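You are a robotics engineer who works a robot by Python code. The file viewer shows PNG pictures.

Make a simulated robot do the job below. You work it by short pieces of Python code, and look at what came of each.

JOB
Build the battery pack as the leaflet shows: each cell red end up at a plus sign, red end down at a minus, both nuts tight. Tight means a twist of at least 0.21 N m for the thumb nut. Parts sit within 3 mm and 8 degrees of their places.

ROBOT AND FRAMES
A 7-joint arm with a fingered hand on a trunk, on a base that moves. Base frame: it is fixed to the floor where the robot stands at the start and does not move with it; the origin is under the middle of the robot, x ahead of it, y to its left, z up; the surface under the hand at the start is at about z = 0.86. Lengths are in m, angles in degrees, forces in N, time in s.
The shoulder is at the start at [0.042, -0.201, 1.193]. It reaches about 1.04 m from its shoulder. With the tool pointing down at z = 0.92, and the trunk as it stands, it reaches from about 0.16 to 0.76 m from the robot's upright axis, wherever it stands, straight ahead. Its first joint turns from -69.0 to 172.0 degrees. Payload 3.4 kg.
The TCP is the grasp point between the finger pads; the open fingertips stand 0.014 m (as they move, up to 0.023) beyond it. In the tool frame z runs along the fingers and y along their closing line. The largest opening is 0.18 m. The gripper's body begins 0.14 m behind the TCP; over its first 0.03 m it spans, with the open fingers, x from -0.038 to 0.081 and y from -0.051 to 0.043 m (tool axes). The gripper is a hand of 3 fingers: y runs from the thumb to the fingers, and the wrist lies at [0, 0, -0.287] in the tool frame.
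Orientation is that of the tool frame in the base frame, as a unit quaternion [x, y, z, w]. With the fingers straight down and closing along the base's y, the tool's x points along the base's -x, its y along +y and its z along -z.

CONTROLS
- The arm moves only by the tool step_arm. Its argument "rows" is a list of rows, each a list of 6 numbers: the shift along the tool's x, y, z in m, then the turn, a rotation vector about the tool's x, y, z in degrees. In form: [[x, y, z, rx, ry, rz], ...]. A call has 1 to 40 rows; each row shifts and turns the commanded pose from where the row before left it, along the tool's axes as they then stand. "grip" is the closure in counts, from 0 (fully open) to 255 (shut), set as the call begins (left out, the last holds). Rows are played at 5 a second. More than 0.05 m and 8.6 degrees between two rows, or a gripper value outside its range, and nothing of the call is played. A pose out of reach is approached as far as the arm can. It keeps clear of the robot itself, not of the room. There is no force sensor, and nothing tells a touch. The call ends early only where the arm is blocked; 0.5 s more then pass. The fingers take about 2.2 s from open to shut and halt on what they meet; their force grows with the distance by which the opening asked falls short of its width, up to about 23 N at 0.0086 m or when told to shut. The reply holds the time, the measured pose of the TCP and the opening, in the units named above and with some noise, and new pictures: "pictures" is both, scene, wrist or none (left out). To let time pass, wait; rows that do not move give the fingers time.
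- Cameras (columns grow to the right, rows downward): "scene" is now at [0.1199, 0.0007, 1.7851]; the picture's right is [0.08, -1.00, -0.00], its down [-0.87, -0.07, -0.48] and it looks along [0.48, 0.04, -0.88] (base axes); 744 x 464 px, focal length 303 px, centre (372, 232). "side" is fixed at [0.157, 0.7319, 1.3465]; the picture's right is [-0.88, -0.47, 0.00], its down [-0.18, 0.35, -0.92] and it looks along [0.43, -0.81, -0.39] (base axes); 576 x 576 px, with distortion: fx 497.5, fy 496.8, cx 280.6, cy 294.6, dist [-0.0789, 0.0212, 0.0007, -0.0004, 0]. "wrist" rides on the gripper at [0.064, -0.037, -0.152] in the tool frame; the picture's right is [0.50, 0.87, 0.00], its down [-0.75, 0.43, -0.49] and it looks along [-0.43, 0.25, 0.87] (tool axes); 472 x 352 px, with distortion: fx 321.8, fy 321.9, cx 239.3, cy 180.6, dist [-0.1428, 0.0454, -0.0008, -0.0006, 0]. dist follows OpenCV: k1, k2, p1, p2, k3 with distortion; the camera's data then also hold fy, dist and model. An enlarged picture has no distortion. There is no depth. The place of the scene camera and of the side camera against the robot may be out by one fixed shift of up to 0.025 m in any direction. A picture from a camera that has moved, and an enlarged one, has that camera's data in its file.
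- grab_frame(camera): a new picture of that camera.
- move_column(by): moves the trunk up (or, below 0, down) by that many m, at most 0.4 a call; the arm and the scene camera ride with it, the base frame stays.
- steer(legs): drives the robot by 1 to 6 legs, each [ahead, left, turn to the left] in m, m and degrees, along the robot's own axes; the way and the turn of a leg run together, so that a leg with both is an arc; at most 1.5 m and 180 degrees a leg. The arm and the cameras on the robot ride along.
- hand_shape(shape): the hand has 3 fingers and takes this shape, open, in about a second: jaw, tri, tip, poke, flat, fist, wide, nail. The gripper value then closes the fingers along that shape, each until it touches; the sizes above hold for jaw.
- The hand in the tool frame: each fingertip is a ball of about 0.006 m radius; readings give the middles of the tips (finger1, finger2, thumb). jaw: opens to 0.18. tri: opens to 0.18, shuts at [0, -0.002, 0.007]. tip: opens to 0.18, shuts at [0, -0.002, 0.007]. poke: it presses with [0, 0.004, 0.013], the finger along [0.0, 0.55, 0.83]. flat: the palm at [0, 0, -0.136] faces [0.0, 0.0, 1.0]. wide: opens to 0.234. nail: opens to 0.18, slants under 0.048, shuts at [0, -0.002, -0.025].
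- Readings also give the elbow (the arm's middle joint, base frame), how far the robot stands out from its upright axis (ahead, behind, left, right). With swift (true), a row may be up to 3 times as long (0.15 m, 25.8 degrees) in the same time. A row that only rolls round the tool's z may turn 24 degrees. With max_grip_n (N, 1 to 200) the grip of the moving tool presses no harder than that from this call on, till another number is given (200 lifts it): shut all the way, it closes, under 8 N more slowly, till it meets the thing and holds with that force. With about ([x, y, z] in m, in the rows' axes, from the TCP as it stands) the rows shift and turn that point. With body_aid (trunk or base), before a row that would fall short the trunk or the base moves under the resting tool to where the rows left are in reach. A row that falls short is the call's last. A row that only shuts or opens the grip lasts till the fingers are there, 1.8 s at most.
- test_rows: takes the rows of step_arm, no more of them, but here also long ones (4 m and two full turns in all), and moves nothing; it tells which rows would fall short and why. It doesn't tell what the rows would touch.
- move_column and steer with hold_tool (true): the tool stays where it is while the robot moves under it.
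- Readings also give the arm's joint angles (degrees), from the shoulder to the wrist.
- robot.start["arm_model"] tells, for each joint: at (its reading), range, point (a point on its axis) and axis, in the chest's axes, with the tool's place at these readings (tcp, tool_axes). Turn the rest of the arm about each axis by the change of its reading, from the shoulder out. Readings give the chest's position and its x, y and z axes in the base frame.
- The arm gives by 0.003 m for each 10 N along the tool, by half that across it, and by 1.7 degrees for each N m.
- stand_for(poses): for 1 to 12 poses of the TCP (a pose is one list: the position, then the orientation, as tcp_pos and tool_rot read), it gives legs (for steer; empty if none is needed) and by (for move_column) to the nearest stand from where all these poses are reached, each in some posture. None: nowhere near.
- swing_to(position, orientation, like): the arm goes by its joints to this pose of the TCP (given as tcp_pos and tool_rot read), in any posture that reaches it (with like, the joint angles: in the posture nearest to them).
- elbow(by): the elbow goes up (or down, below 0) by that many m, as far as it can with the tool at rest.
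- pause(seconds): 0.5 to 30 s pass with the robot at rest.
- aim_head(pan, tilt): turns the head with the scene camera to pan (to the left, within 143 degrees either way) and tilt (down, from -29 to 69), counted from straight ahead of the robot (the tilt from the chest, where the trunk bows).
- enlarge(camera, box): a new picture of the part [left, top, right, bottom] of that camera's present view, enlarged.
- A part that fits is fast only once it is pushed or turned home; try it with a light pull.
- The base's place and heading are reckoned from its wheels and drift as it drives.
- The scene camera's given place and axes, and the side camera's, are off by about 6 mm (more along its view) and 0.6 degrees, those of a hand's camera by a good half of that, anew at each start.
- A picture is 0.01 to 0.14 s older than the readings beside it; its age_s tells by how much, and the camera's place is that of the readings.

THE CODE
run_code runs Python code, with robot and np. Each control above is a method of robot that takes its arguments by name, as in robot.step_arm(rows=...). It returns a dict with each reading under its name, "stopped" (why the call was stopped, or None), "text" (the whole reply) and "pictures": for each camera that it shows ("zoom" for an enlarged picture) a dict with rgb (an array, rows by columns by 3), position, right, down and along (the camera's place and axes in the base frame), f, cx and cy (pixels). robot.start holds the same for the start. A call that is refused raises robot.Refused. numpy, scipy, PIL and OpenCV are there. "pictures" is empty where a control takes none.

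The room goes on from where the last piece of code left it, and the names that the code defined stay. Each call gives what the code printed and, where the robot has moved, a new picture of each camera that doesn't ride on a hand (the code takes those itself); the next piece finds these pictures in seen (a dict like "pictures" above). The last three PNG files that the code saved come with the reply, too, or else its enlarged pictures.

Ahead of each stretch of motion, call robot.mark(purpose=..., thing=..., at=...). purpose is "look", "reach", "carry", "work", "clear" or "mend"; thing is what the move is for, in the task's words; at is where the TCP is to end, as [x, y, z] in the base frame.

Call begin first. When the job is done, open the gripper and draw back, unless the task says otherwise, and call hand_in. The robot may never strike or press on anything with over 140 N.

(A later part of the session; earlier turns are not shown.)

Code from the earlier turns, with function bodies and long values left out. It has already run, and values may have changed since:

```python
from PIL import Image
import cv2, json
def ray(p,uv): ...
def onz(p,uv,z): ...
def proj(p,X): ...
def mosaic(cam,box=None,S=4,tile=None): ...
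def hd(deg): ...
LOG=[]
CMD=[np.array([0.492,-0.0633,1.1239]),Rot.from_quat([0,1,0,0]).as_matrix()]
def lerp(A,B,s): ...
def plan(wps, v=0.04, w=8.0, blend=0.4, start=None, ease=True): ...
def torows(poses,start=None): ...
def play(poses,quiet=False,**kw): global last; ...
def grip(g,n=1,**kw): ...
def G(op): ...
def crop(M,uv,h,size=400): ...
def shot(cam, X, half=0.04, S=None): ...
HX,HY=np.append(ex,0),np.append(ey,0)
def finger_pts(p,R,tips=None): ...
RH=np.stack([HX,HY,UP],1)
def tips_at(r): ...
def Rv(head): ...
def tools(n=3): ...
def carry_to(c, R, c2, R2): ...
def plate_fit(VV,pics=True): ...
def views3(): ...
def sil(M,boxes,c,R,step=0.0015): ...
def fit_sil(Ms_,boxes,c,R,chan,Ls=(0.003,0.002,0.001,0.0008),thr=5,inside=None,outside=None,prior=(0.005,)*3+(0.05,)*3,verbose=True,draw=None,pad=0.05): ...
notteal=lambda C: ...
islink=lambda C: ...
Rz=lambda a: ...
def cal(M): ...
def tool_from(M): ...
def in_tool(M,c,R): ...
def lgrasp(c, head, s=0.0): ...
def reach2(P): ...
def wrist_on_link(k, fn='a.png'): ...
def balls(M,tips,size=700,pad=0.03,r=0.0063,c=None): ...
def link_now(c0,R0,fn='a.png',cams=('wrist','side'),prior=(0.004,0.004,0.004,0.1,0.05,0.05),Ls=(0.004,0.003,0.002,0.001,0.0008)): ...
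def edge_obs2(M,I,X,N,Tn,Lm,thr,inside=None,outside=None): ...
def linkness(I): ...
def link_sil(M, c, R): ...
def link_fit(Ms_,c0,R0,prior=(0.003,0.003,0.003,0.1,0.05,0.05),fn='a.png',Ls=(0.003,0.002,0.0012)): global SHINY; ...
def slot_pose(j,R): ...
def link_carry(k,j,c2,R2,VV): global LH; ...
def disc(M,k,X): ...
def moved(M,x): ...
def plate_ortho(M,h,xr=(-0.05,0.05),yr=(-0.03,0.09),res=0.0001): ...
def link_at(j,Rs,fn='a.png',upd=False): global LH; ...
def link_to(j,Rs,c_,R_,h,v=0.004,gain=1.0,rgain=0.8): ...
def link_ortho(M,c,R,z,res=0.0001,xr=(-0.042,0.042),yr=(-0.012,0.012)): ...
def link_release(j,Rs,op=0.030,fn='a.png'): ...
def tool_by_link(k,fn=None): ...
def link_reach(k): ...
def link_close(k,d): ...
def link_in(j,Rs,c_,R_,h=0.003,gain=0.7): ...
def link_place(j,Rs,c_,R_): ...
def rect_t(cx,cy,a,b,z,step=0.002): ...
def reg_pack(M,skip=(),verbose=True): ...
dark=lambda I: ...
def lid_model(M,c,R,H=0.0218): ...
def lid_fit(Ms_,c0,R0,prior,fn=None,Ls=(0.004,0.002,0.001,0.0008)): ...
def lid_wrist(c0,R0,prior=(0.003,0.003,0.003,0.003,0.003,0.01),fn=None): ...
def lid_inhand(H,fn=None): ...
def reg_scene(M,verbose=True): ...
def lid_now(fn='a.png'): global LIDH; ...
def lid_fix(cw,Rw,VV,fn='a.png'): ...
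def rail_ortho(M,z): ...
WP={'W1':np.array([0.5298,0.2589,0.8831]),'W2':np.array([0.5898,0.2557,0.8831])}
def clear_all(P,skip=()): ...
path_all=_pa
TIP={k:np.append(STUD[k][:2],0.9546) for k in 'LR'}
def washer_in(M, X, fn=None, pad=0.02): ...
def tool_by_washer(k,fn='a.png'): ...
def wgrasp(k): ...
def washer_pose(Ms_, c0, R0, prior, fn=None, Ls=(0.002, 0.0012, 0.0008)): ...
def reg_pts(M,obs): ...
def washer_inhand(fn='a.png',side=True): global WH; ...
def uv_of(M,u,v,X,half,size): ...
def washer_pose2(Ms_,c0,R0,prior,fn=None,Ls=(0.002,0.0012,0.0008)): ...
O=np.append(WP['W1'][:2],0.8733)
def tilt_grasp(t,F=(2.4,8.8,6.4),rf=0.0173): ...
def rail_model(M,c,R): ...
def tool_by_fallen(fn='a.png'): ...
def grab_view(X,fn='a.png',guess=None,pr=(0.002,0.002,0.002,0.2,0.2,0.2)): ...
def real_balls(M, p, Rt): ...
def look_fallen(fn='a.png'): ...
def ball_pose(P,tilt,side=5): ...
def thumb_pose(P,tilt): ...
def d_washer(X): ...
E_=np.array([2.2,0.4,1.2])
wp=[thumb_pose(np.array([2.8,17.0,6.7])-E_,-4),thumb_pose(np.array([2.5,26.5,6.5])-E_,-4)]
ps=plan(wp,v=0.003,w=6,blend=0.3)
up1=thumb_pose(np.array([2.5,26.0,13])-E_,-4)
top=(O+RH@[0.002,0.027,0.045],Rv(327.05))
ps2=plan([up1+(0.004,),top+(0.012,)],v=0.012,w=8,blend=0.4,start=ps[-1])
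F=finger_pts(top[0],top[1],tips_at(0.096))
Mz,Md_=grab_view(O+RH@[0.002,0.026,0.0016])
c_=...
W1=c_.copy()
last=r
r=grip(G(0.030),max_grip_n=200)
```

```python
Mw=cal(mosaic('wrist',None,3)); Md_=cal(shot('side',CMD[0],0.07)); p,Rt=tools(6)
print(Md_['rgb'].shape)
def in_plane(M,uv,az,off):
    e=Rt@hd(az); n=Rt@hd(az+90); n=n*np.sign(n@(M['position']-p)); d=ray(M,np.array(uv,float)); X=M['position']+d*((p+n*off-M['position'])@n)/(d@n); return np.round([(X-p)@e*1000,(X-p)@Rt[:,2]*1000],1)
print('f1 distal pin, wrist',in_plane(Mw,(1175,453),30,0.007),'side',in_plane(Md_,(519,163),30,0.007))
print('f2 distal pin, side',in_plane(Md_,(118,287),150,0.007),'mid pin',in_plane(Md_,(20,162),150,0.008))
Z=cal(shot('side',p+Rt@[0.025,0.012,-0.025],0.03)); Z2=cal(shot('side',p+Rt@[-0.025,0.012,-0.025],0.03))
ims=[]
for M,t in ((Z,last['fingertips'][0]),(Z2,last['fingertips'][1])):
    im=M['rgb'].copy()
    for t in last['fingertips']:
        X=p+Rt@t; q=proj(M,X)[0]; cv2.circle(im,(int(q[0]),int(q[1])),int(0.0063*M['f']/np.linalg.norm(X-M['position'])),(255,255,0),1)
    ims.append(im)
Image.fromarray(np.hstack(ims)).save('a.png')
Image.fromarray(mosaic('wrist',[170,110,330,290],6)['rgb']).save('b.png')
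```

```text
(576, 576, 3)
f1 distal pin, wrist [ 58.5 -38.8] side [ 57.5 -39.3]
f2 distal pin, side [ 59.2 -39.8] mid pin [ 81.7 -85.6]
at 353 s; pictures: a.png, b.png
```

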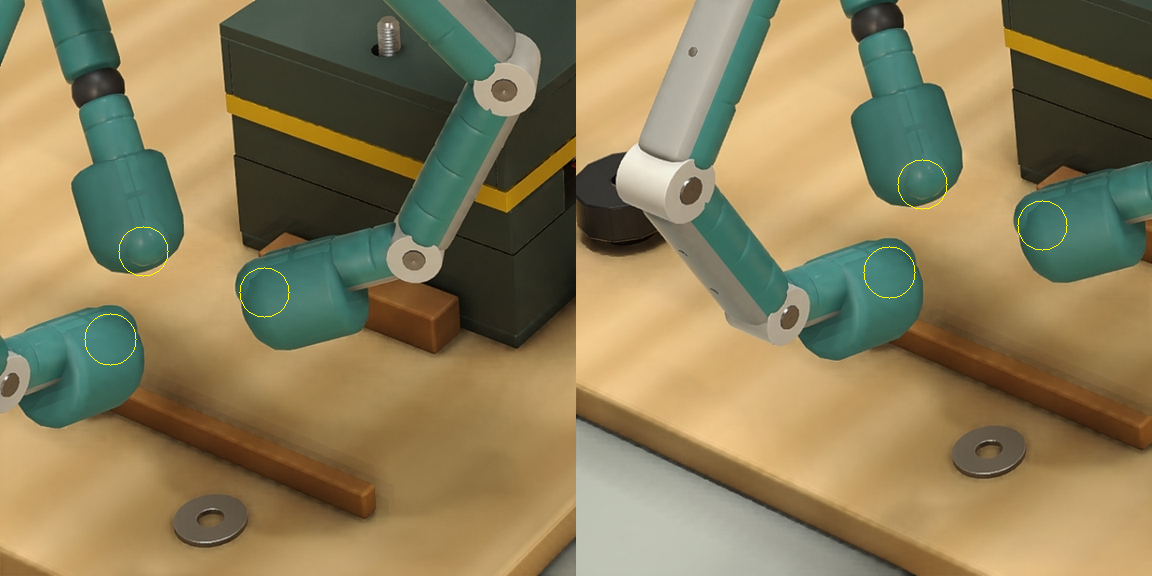

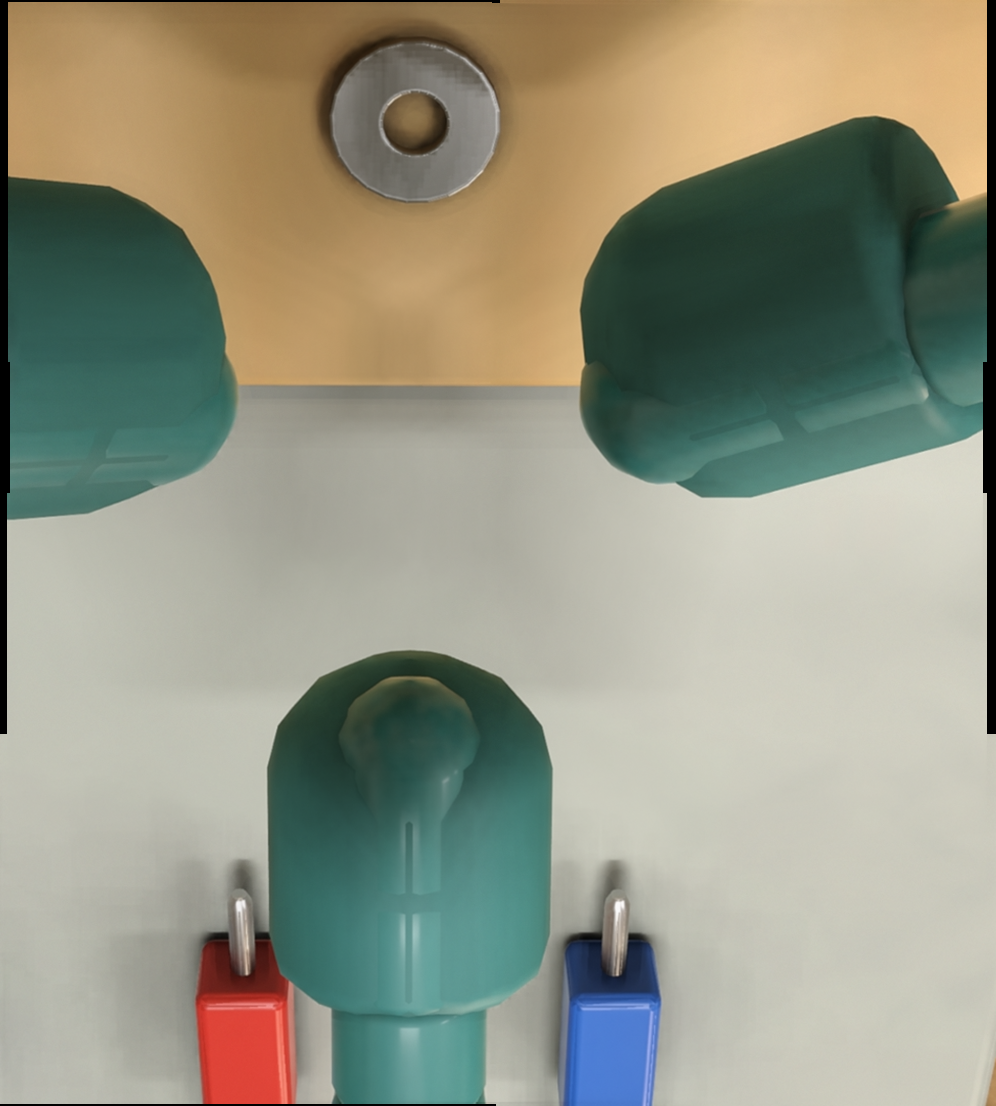

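```python
WP['W1']=W1.copy()
def nail_pts(p,R,r):
    P=[]
    for az in (30,150,270):
        e=hd(az); t=e*r+[0,0,-0.0247]; di=e*(r+0.0372)+[0,0,-0.0393]; kn=e*(0.0817+(r-0.0213)*0.35)+[0,0,-0.0856]; ba=e*0.034+[0,0,-0.1365]
        for A,B,rad in ((t,di,0.0065),(di,kn,0.008),(kn,ba,0.0085)):
            for s in np.linspace(0,1,16): P.append(np.append(p+R@(A+(B-A)*s),rad))
    return np.array(P)
def nail_path(ps,r,e=np.zeros(3),skip=()):
    out={}; A=tuple(CMD)
    for B in ps:
        for s in (0.5,1):
            p,R=lerp(A,B,s); P=np.vstack([nail_pts(p+e,R,r),np.append(p+e+R@[0.07,-0.04,-0.16],0.03)])
            for k,v in clear_all(P,skip).items(): out[k]=min(out.get(k,9),v)
        A=B
    return {k:round(float(v)*1000,1) for k,v in out.items() if v<0.02}
p,Rt=tools(6); e=p-CMD[0]; print(np.round(e*1000,1))
Rn=Rv(327.05); ctr=W1+HY*0.0025
tgt=np.array([ctr[0],ctr[1],0.8733+0.013-0.0247])
print(nail_path([(np.array([ctr[0],ctr[1],0.8733+0.008-0.0247]),Rn)],0.019))
ps=plan([(tgt-[0.001,0,0.001],Rn)],v=0.012)
print(robot.test_rows(rows=torows(ps))['text'][:200])
robot.mark(purpose='reach',thing='washer',at=[float(x) for x in np.round(tgt-[0,0,0.005],4)])
play(ps,grip=G(0.0255)); print(last['fingertips'])
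def nail_look(X,fn='a.png',half=0.035):
    Mw=cal(mosaic('wrist',None,3)); obs=[]
    for n_,Y in WP.items():
        try:
            co,ro,eo,ci,ri,ei=washer_in(Mw,Y)
            if abs(ro-0.009)<0.0005 and eo<0.2: obs.append((Y,proj(Mw,np.append(co,Y[2]))[0],0.7))
        except Exception: pass
    x=reg_pts(Mw,obs) if obs else np.zeros(6)
    Mz=moved(cal(mosaic('wrist',[180,125,300,240],6)),x); Md_=cal(shot('side',X,0.04))
    Image.fromarray(np.hstack([crop(M,proj(M,X)[0],half*M['f']/np.linalg.norm(X-M['position']),760)[0] for M in (Mz,Md_)])).save(fn)
    return moved(Mw,x),Mz,Md_
Mw,Mz,Md_=nail_look(W1)
p,Rt=tool_from(Mw); print('tool',np.round(RH.T@(p-O)*1000,1),'washer',np.round(RH.T@(W1-O)*1000,1),np.round((p-CMD[0])*1000,1))
```

```text
[ 1.2 -1.3 -0.1]
{'rail': 1.0, 'board': 1.5}
every row is in reach
fingertips at the last pose, as now bent (base frame): [[0.511, 0.273, 0.887], [0.53, 0.305, 0.887], [0.547, 0.272, 0.887]]
t 354.9 rows 6 tcp [0.5293 0.2816 0.8626] err mm [-3.3 -1.4  2. ] deg [0.26 0.01 0.18] open 0.0248 q [86.9, 5.5, -105.9, 108.3, 80.6, -75.9, -42.7]
[[0.0158, 0.0099, -0.0259], [-0.0162, 0.0084, -0.0246], [0.0006, -0.0188, -0.025]]
   reg 2 [ 0.2  0.9 -0.3] [-0.02 -0.02  0.06]
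tool [  2.7  24.9 -11.9] washer [ 2.6 21.8  1.7] [1.2 0.6 0.8]
at 355 s; pictures: scene, side, a.png
```

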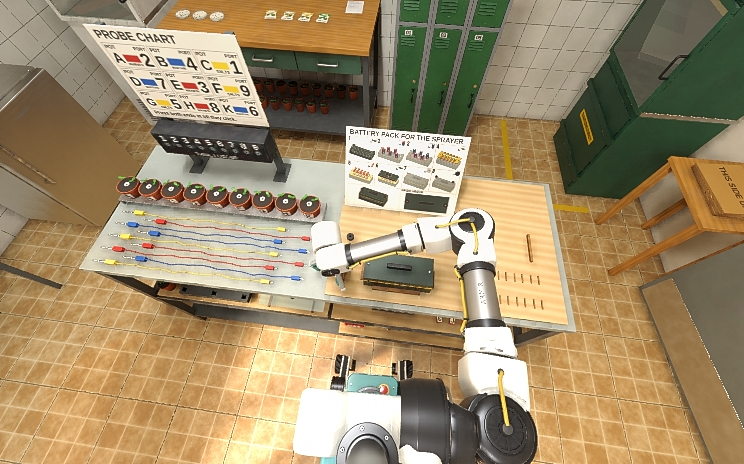

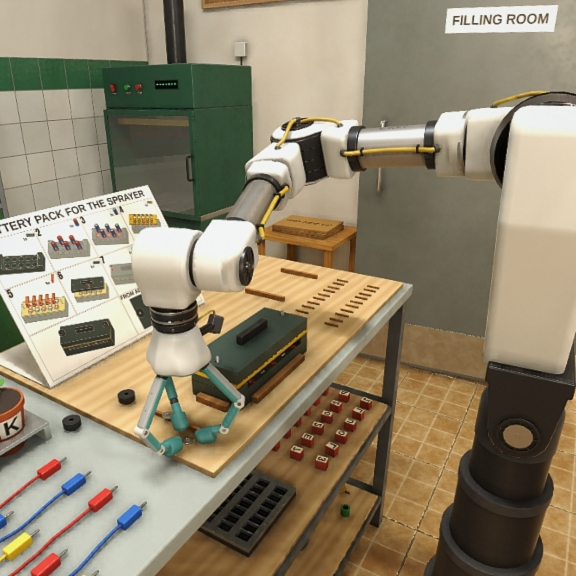

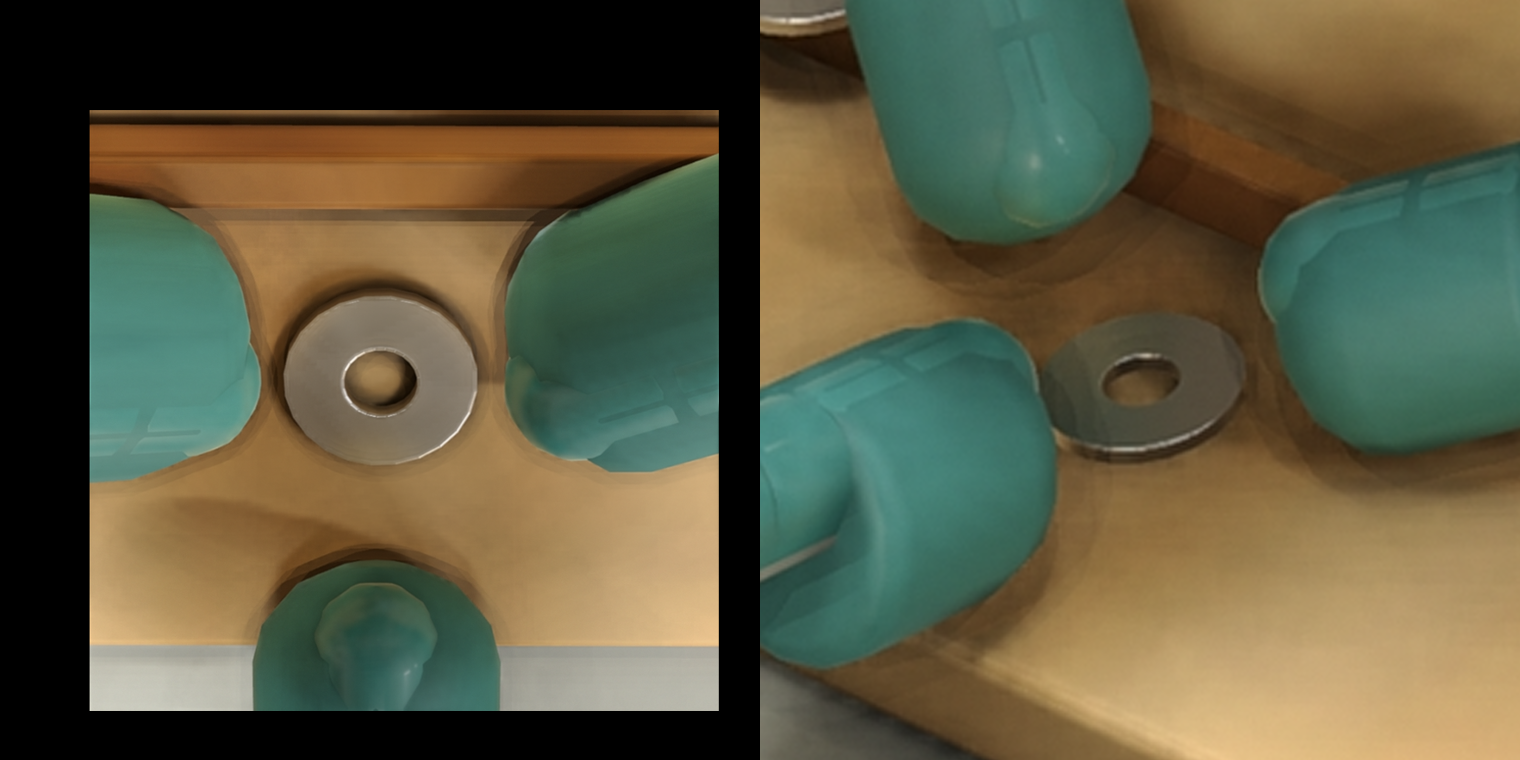

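```python
z0=last['tcp_pos'][2]; c0=CMD[0].copy()
ps=plan([(CMD[0]+[0,0,-0.0068]-HY*0.0005,Rn)],v=0.003)
play(ps); print(last['fingertips'], 'dz',last['tcp_pos'][2]-z0)
Mw,Mz,Md_=nail_look(W1)
p,Rt=tool_from(Mw); print('tool',np.round(RH.T@(p-O)*1000,1),'washer',np.round(RH.T@(W1-O)*1000,1),np.round((p-CMD[0])*1000,1))
```

```text
t 356.0 rows 4 tcp [0.5291 0.2818 0.8549] err mm [-3.5 -0.7  1.1] deg [0.26 0.01 0.18] open 0.0248 q [86.3, 5.3, -106.3, 108.0, 79.9, -75.5, -42.7]
[[0.0158, 0.0099, -0.0259], [-0.0162, 0.0084, -0.0246], [0.0006, -0.0188, -0.025]] dz -0.00770000000000004
   reg 2 [0.9 0.4 1. ] [-0.01 -0.03  0.06]
tool [  2.2  24.9 -18.6] washer [ 2.6 21.8  1.7] [0.7 1.1 0.9]
at 356 s; pictures: scene, side, a.png
```

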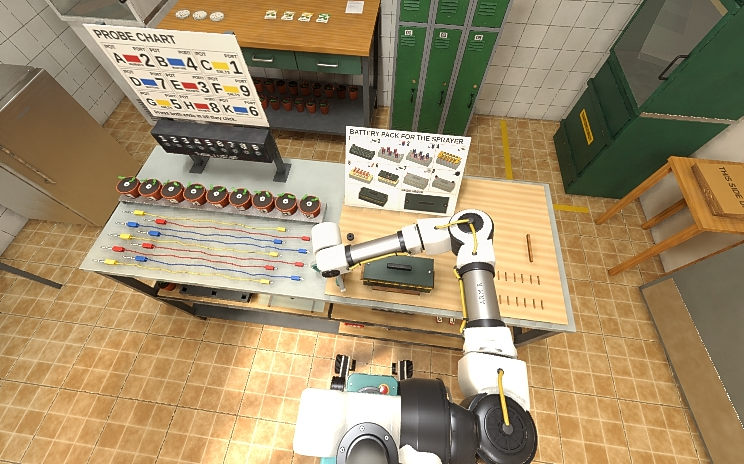

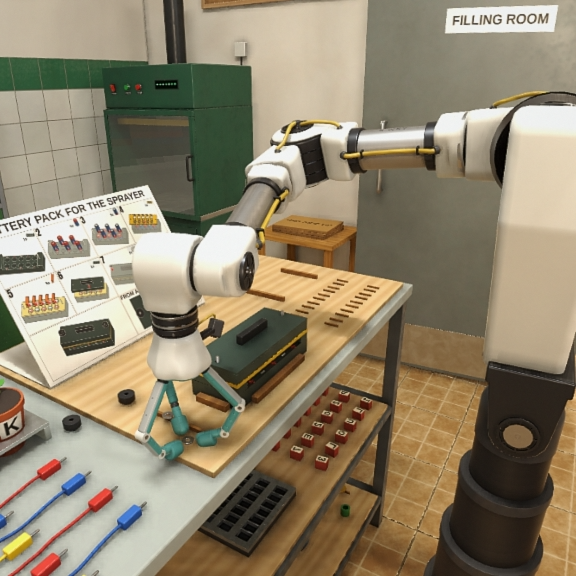

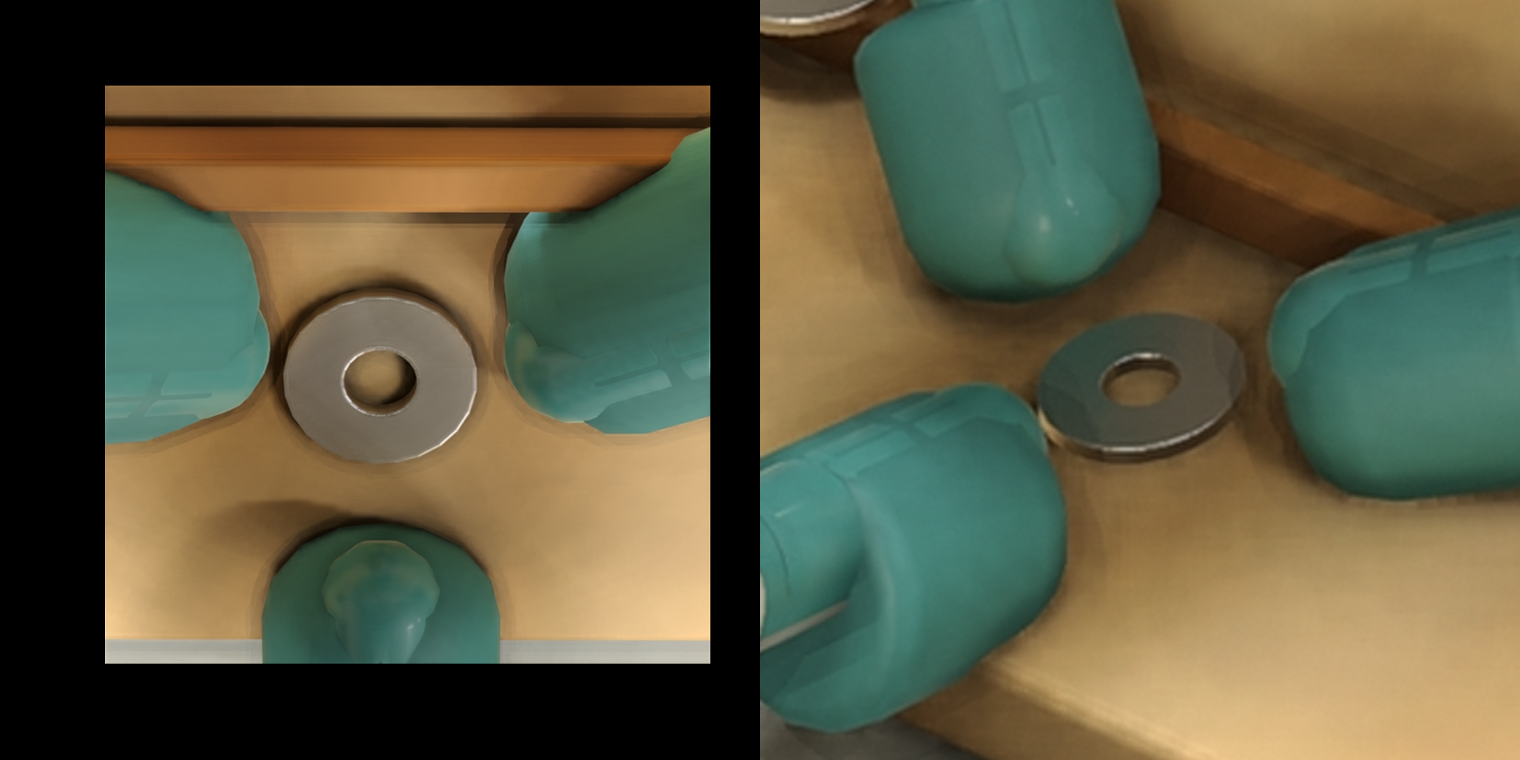

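```python
z0=last['tcp_pos'][2]
play([(CMD[0]+[0,0,-0.001],Rn),(CMD[0]+[0,0,-0.0022],Rn)]); print(last['fingertips'], 'dz',last['tcp_pos'][2]-z0)
Mw,Mz,Md_=nail_look(W1)
p,Rt=tool_from(Mw); print('tool',np.round(RH.T@(p-O)*1000,1),'washer',np.round(RH.T@(W1-O)*1000,1),np.round((p-CMD[0])*1000,1))
```

```text
t 356.6 rows 2 tcp [0.529  0.2813 0.8555] err mm [-3.6 -1.2  3.9] deg [0.26 0.01 0.18] open 0.0251 q [86.2, 5.3, -106.4, 107.9, 79.8, -75.5, -42.7]
[[0.0158, 0.0099, -0.0259], [-0.0162, 0.0084, -0.0246], [0.0006, -0.0188, -0.025]] dz 0.0006000000000000449
   reg 2 [ 0.9  0.8 -0.8] [-0.02 -0.02  0.05]
tool [  2.4  24.9 -19.4] washer [ 2.6 21.8  1.7] [0.9 1.2 2.3]
at 357 s; pictures: scene, side, a.png
```

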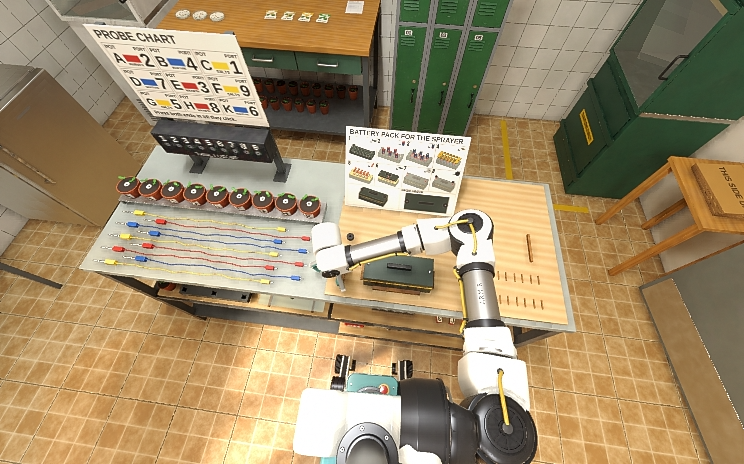

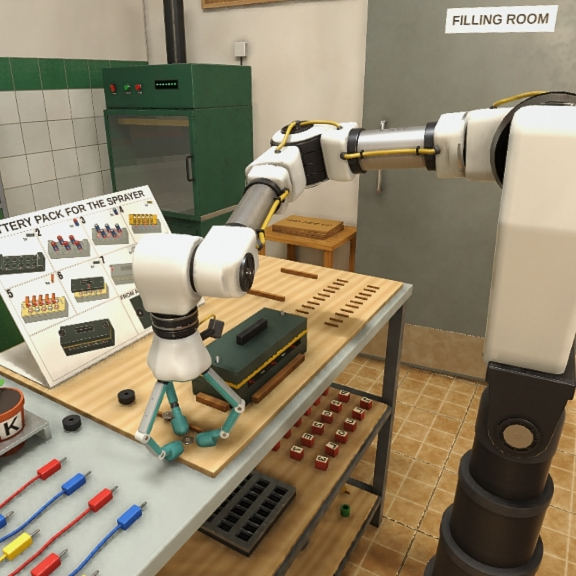

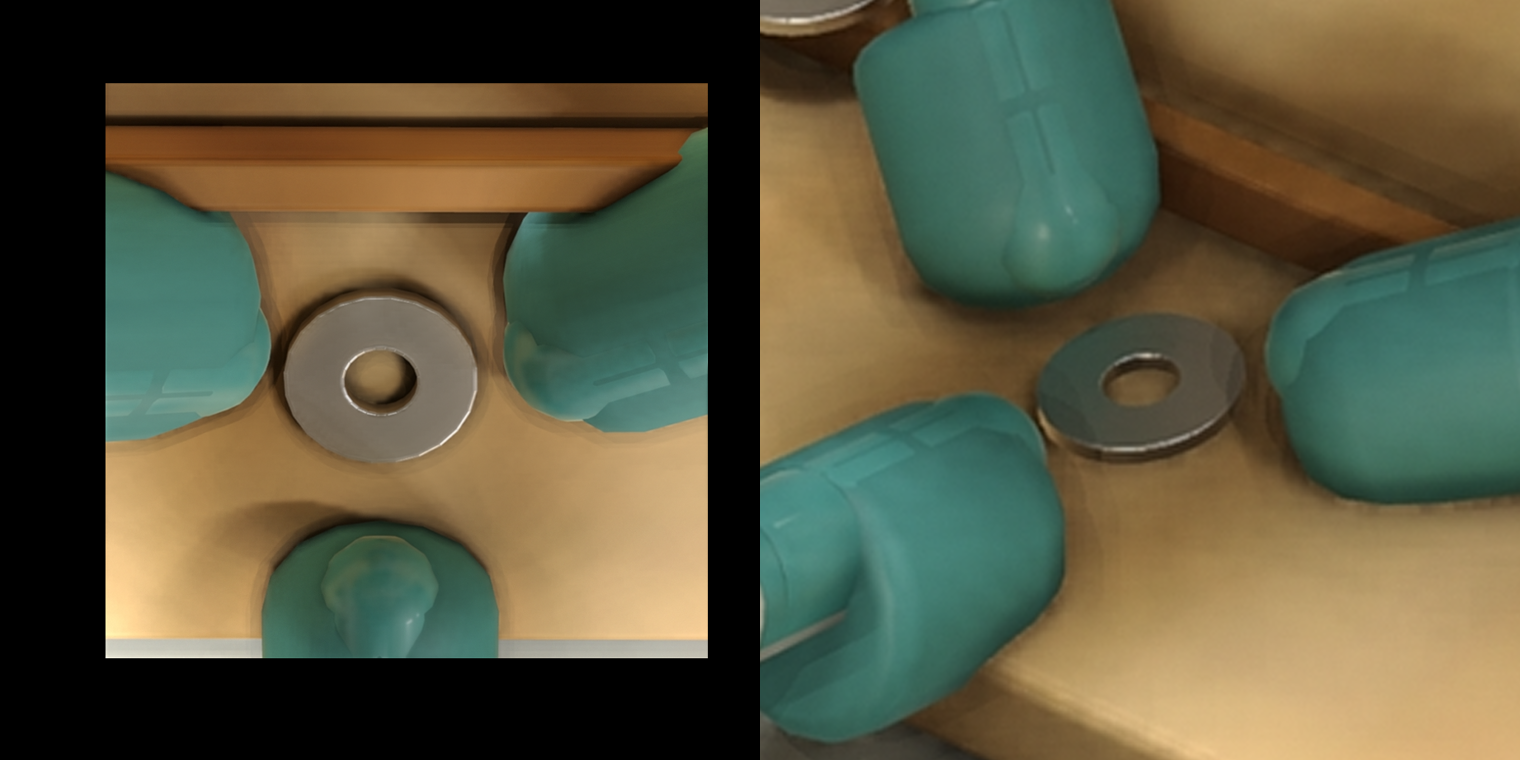

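```python
robot.mark(purpose='reach',thing='washer',at=[float(x) for x in np.round(CMD[0],4)])
grip(255,max_grip_n=5); print(last['fingertips'])
w1=robot.enlarge(camera='wrist',box=[190,135,290,225])['pictures']['zoom']; Image.fromarray(w1['rgb']).save('b.png')
robot.mark(purpose='carry',thing='washer',at=[float(x) for x in np.round(CMD[0]+[0,0,0.012],4)])
play([(CMD[0]+[0,0,0.005],Rn),(CMD[0]+[0,0,0.013],Rn)]); print(last['fingertips'])
del WP['W1']
Mw,Mz,Md_=nail_look(W1+[0,0.003,0.01],half=0.025)
```

```text
t 357.4 rows 1 tcp [0.5292 0.2814 0.8556] err mm [-3.4 -1.1  4. ] deg [ 0.21 -0.15  0.18] open 0.0105 q [86.2, 5.3, -106.4, 107.8, 79.8, -75.5, -42.7]
[[0.0097, 0.0059, -0.0237], [-0.0098, 0.0052, -0.0243], [-0.0006, -0.0119, -0.0258]]
t 358.3 rows 2 tcp [0.5287 0.2831 0.8647] err mm [-3.9  0.6  0.1] deg [0.26 0.01 0.18] open 0.011 q [87.1, 5.4, -105.4, 108.5, 80.8, -76.3, -42.7]
[[0.0104, 0.0048, -0.024], [-0.0098, 0.0052, -0.0243], [-0.0004, -0.0125, -0.0263]]
   reg 1 [0.2 1.1 0.1] [ 0. -0.  0.]
at 358 s; pictures: scene, side, b.png, a.png
```

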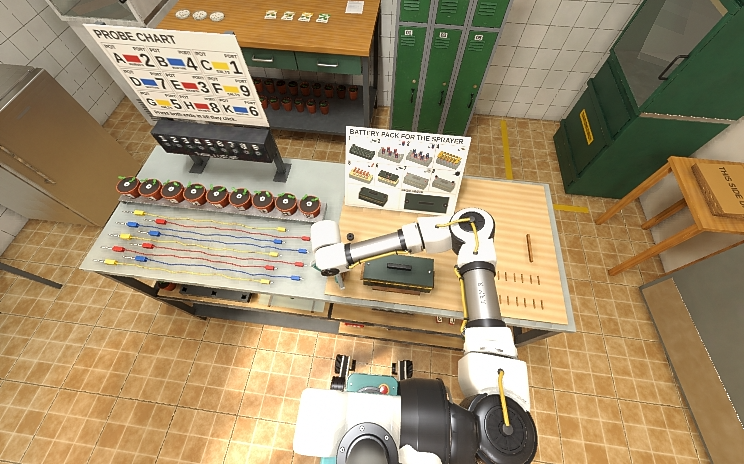

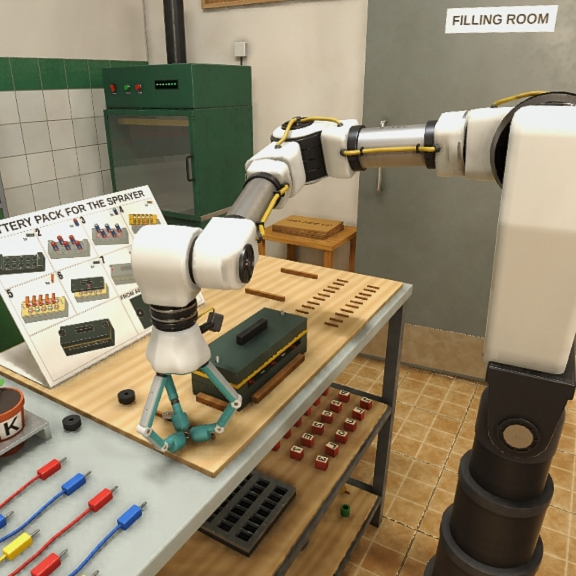

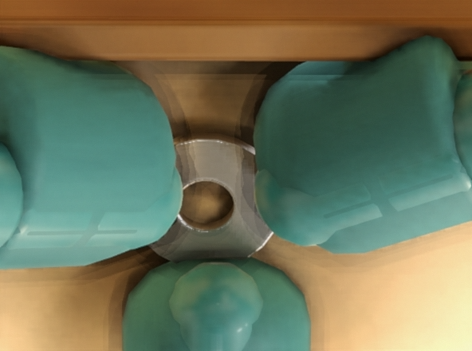

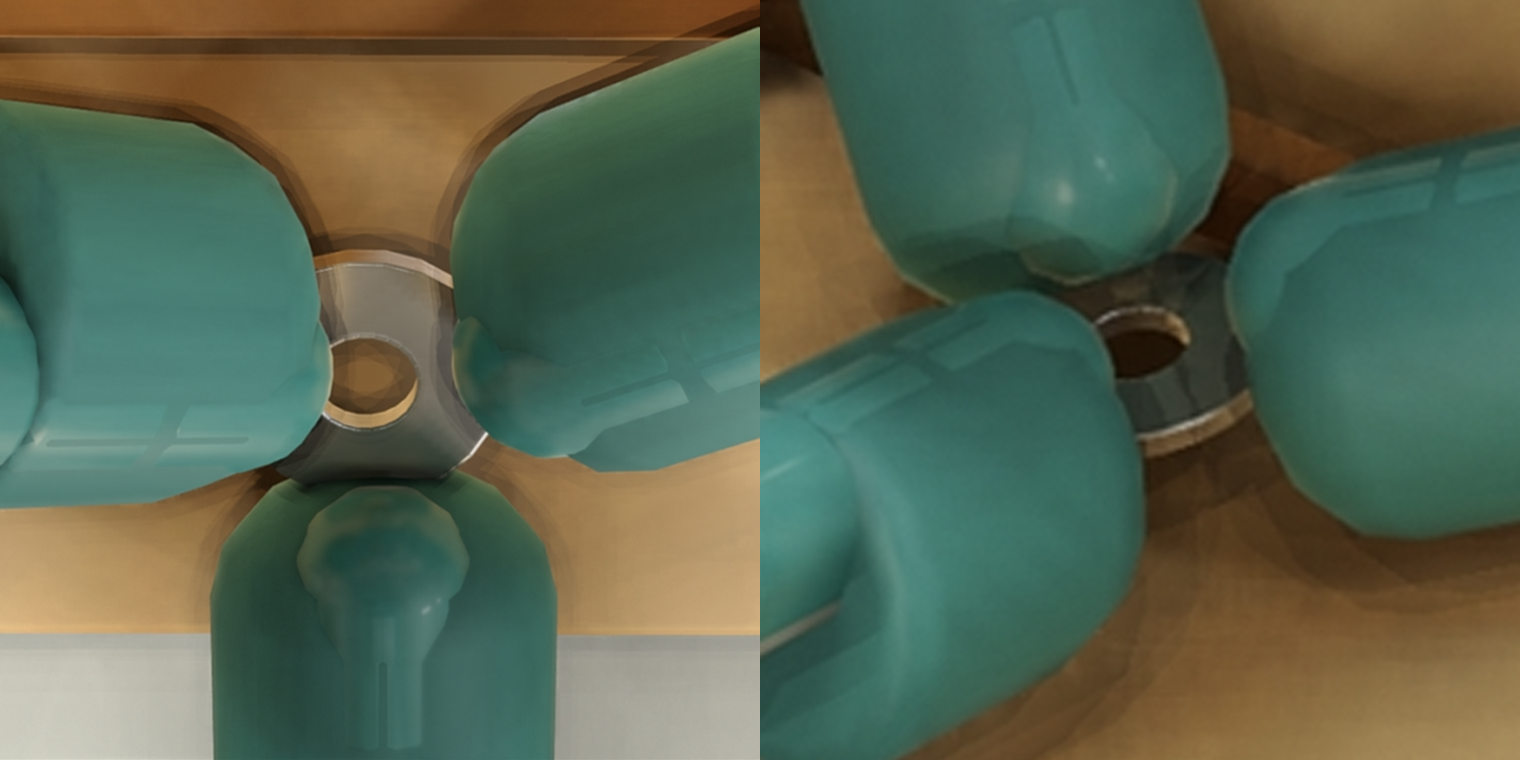

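```python
p,Rt=tool_from(Mz)
c0=p+Rt@[0,0,-0.0205]
c_,R_=washer_pose2([Mz,Md_],c0,RH,(0.002,0.002,0.002,0.15,0.15,0.15),fn='b.png',Ls=(0.002,0.0012,0.0008))
print(np.round(RH.T@(c_-O)*1000,1),np.round(R_[:,2],3),'in tool',np.round(Rt.T@(c_-p)*1000,1),np.round(Rt.T@R_[:,2],3))
WH=(Rt.T@(c_-p),Rt.T@R_)
```

```text
sil ['wrist', 'side'] [36, 28] med 0.17 sd [0.11 0.09 0.15] [1.75 2.4  7.29]
[ 3.3 23.8 13.4] [0.021 0.016 1.   ] in tool [  0.4  -2.  -20.5] [-0.028 -0.006 -1.   ]
at 358 s; pictures: b.png
```

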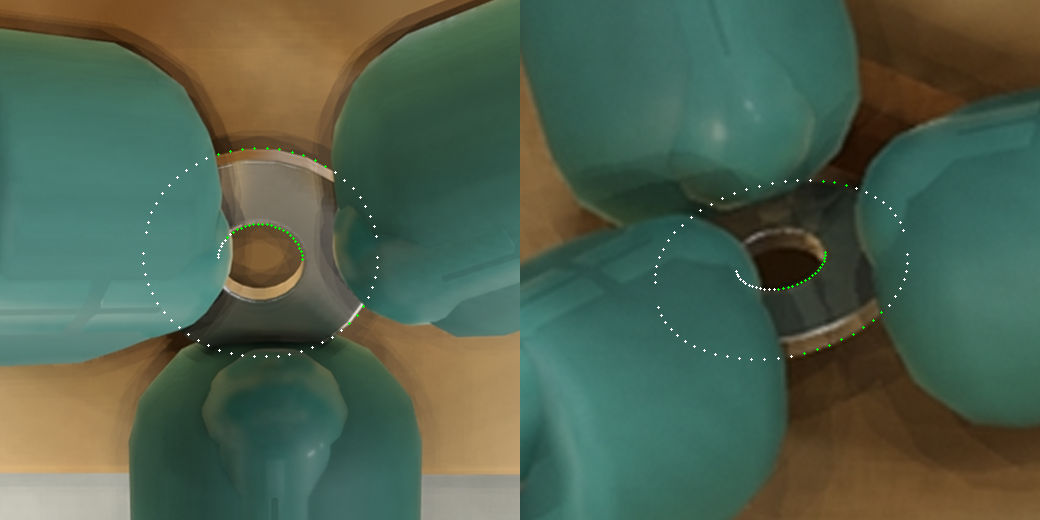

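```python
def wpose(c,R): return (np.array(c)-R@WH[0],R)
e=p-CMD[0]; print(np.round(e*1000,1))
tg=TIP['L']+[0,0,0.0066]; e0=np.array([0.001,0.0,0.0007])
wp=[wpose(c_+[0.002,-0.008,0.088]-e0,Rn)+(0.012,),wpose(tg+[0,0.004,0.010]-e0,Rn)+(0.014,),wpose(tg-e0,Rn)+(0.006,)]
ps=plan(wp,v=0.012,blend=0.45); print(len(ps),nail_path(ps,0.0115,e0))
print([np.round((q+R@WH[0]),3).tolist() for q,R in ps])
print(robot.test_rows(rows=torows(ps))['text'][:100])
```

```text
[0.3 1.5 1.7]
17 {'pack': 13.3, 'stud': 6.1, 'rail': 12.0, 'board': 13.2}
[[0.534, 0.281, 0.891], [0.534, 0.28, 0.903], [0.534, 0.279, 0.915], [0.535, 0.278, 0.927], [0.535, 0.277, 0.938], [0.535, 0.274, 0.95], [0.536, 0.267, 0.961], [0.538, 0.257, 0.968], [0.54, 0.244, 0.972], [0.542, 0.231, 0.972], [0.544, 0.217, 0.972], [0.545, 0.205, 0.971], [0.547, 0.195, 0.971], [0.548, 0.185, 0.969], [0.549, 0.178, 0.968], [0.549, 0.174, 0.963], [0.549, 0.173, 0.96]]
every row is in reach
fingertips at the last pose, as now bent (base frame): [[0.535, 0.168, 0.966],
at 358 s; pictures: scene, side
```

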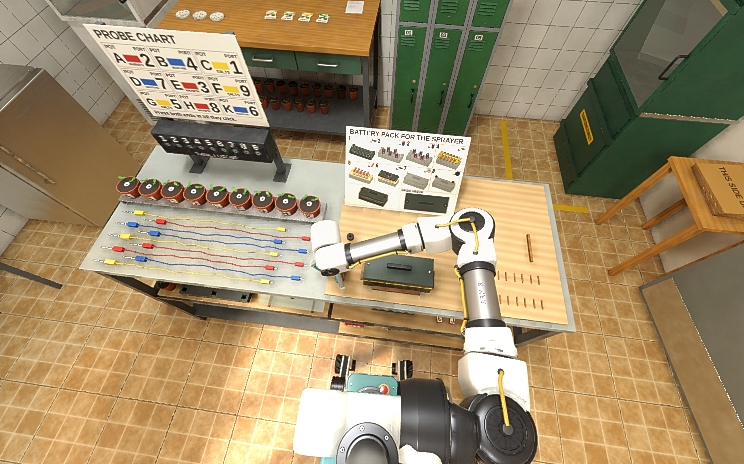

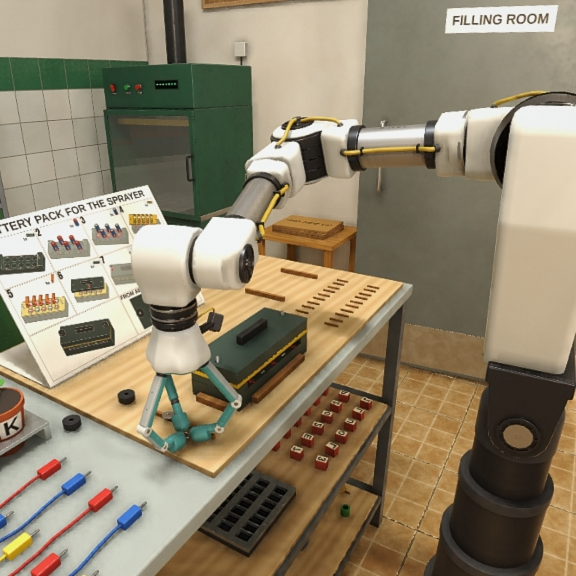

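```python
REFL=cal(shot('side',TIP['L'],0.04)); REFR=cal(shot('side',TIP['R'],0.04))
robot.mark(purpose='carry',thing='washer',at=[float(x) for x in np.round(ps[-1][0]-[0,0,0.013],4)])
play(ps); print(last['fingertips'])
def stud_view(k,fn='a.png',half=0.02):
    X=TIP[k]; Mz=cal(mosaic('wrist',[190,125,290,215],6)); Md_=cal(shot('side',X,0.04)); ims=[]
    for M in (Mz,Md_,REFL if k=='L' else REFR):
        im,A,s_=crop(M,proj(M,X)[0],half*M['f']/np.linalg.norm(X-M['position']),620)
        th=np.linspace(0,2*np.pi,24,endpoint=False)
        for rr,dz in ((0.0021,0),(0.003,-0.009)):
            for q in proj(M,X+np.stack([rr*np.cos(th),rr*np.sin(th),0*th+dz],1)): u=A@np.append(q,1); cv2.circle(im,(int(round(u[0])),int(round(u[1]))),1,(255,0,0),-1)
        ims.append(im)
    Image.fromarray(np.hstack(ims)).save(fn); return Mz,Md_
Mz,Md_=stud_view('L')
```

```text
t 362.2 rows 17 tcp [0.5443 0.1758 0.94  ] err mm [-3.6  1.4 -0. ] deg [0.26 0.01 0.18] open 0.0 q [93.4, 22.3, -100.3, 121.7, 86.7, -80.8, -48.0]
[[0.0056, 0.0029, -0.024], [-0.0047, 0.0026, -0.0228], [0.0, -0.0061, -0.0245]]
at 362 s; pictures: scene, side, a.png
```

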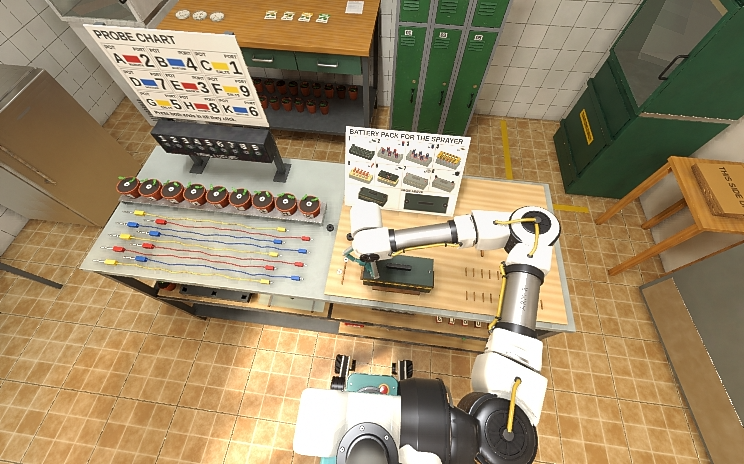

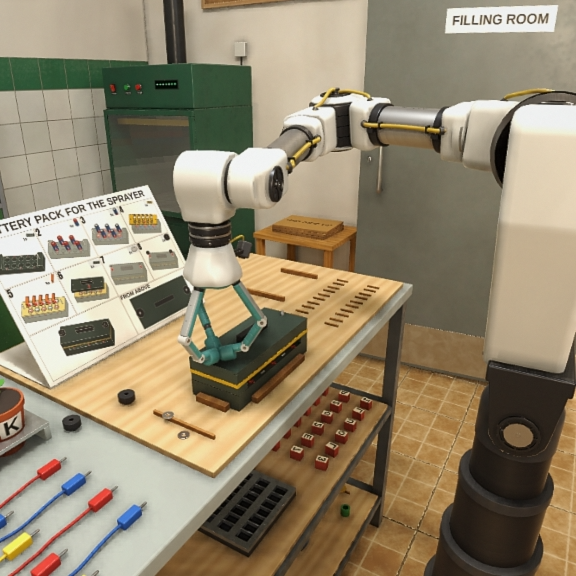

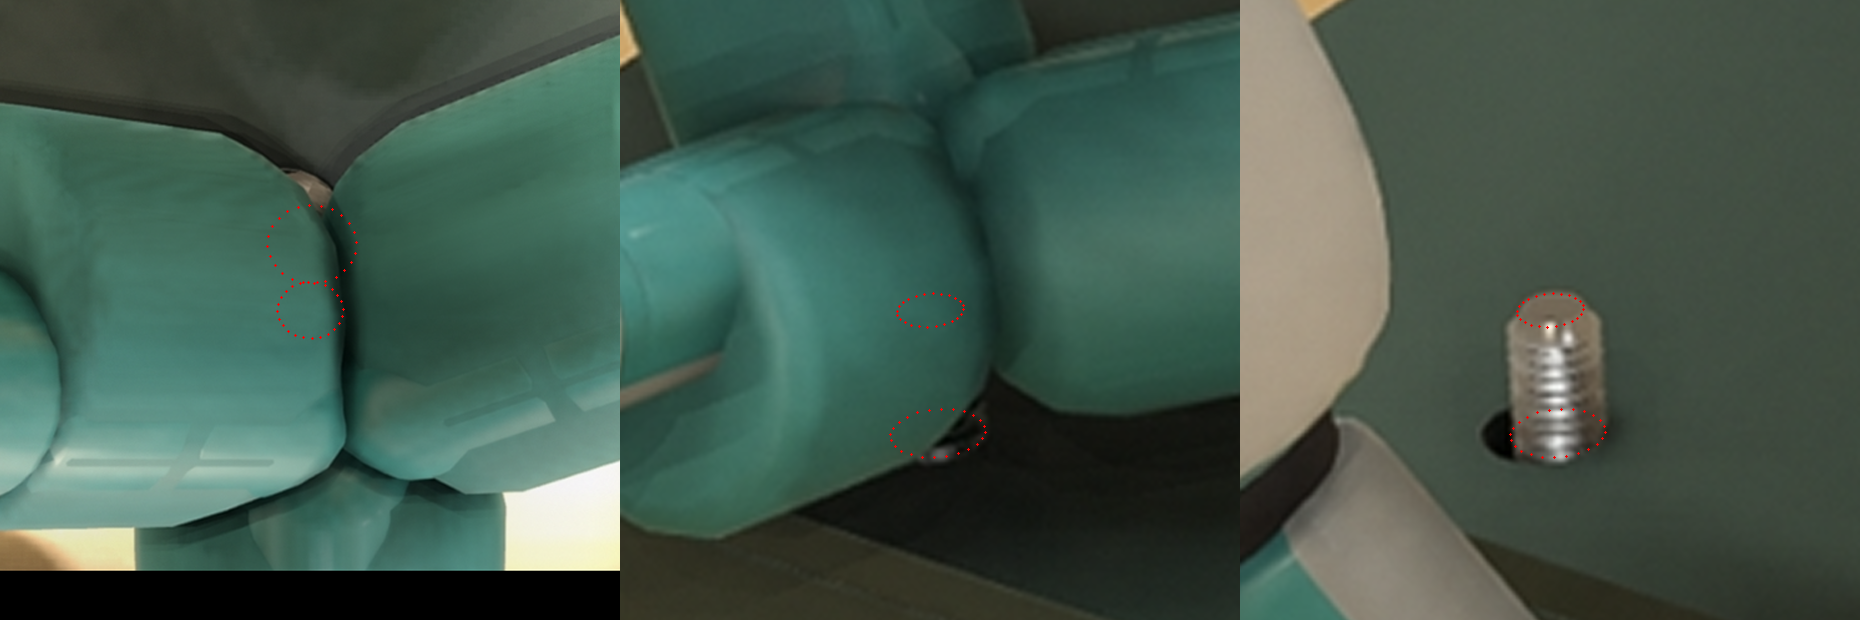

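```python
Md_=cal(shot('side',O+RH@[0.01,0.02,0.002],0.04)); Image.fromarray(Md_['rgb']).save('a.png')
Ms=cal(mosaic('side',None,1)) if False else None
S_=cal(dict(robot.grab_frame(camera='side')['pictures']['side'],cam='side')) if False else None
I=Md_['rgb'].astype(np.float32); g=(I[...,2]+1)/(I[...,0]+1)
m=(g>0.75).astype(np.uint8); n,lab,st,ce=cv2.connectedComponentsWithStats(m)
for i in range(1,n):
    if st[i,4]>500: print(st[i],np.round(RH.T@(onz(Md_,ce[i],0.8745)-O)*1000,1))
Msc=cal(shot('scene',O+RH@[0.01,0.02,0.002],0.05)); Image.fromarray(Msc['rgb']).save('c.png')
for L in LOG[-4:]: print(L['time'],L['opening'],L['fingertips'])
```

```text
[ 157  134   68   41 1784] [68.6 -8.3  1.2]
[ 248  252   70   43 1520] [15.6 17.9  1.2]
[    0   318   576   258 81104] [-24.4  80.9   1.2]
356.6 0.0251 [[0.0158, 0.0099, -0.0259], [-0.0162, 0.0084, -0.0246], [0.0006, -0.0188, -0.025]]
357.4 0.0105 [[0.0097, 0.0059, -0.0237], [-0.0098, 0.0052, -0.0243], [-0.0006, -0.0119, -0.0258]]
358.3 0.011 [[0.0104, 0.0048, -0.024], [-0.0098, 0.0052, -0.0243], [-0.0004, -0.0125, -0.0263]]
362.2 0.0 [[0.0056, 0.0029, -0.024], [-0.0047, 0.0026, -0.0228], [0.0, -0.0061, -0.0245]]
at 362 s; pictures: a.png, c.png
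```

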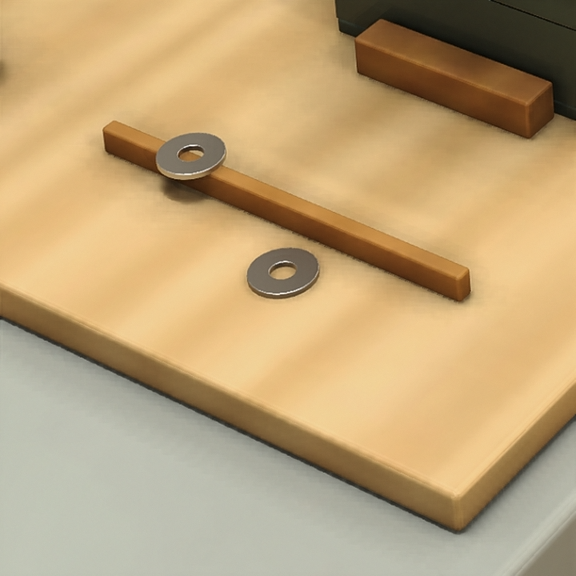

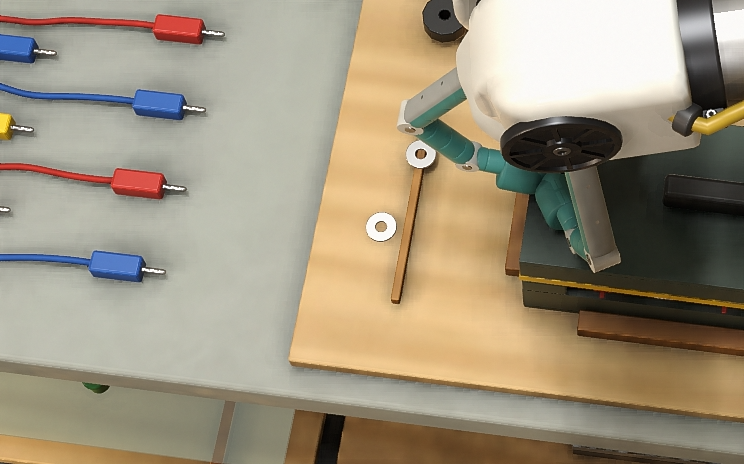

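```python
c_,R_=washer_pose2([Md_],O+RH@[0.0154,0.018,0.0016],RH,(0.003,0.003,0.0001,0.01,0.01,0.01),Ls=(0.002,0.0012,0.0008)); W1=c_.copy(); WP['W1']=W1
c2,R2=washer_pose2([Md_],WP['W2'],RH,(0.003,0.003,0.0001,0.01,0.01,0.01),Ls=(0.002,0.0012,0.0008))
print(np.round(RH.T@(W1-O)*1000,1),np.round(RH.T@(c2-O)*1000,1),np.round(RH.T@(WP['W2']-O)*1000,1))
W2=WP['W2']; e0=np.array([0.001,0.0008,0.0008])
g2=W2-HY*0.002+[0,0,-0.0008-0.0008-0.0246]
wp=[(CMD[0]+[0.008,0.02,0.010],Rn,0.014),(g2+[-0.004,-0.002,0.088],Rn,0.025),(g2+[0,0,0.022]-e0,Rn,0.025),(g2+[0,0,0.003]-e0,Rn,0.008)]
ps=plan(wp,v=0.02,blend=0.45); print(len(ps),nail_path(ps,0.0215,e0), nail_path(ps[:3],0.012,e0))
print([np.round(q+[0,0,0.0246],3).tolist() for q,R in ps])
print(robot.test_rows(rows=torows(ps))['text'][:100])
```

```text
sil ['side'] [90] med 0.19 sd [0.11 0.12 0.1 ] [0.43 0.45 0.57]
   sil ['side'] [90] med 0.19 sd [0.12 0.12 0.1 ] [0.43 0.44 0.57]
[15.5 15.9  1.6] [60.2 -0.3  9.8] [60.1 -0.1  9.8]
11 {'pack': 14.8, 'stud': 13.6, 'rail': 4.2, 'board': 4.8} {'pack': 14.8, 'stud': 7.5}
[[0.55, 0.18, 0.967], [0.555, 0.192, 0.972], [0.563, 0.208, 0.973], [0.573, 0.228, 0.972], [0.583, 0.246, 0.962], [0.587, 0.252, 0.94], [0.588, 0.253, 0.919], [0.588, 0.253, 0.905], [0.589, 0.253, 0.895], [0.589, 0.253, 0.887], [0.589, 0.253, 0.884]]
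every row is in reach
fingertips at the last pose, as now bent (base frame): [[0.58, 0.251, 0.884],
at 362 s; pictures: scene, side
```

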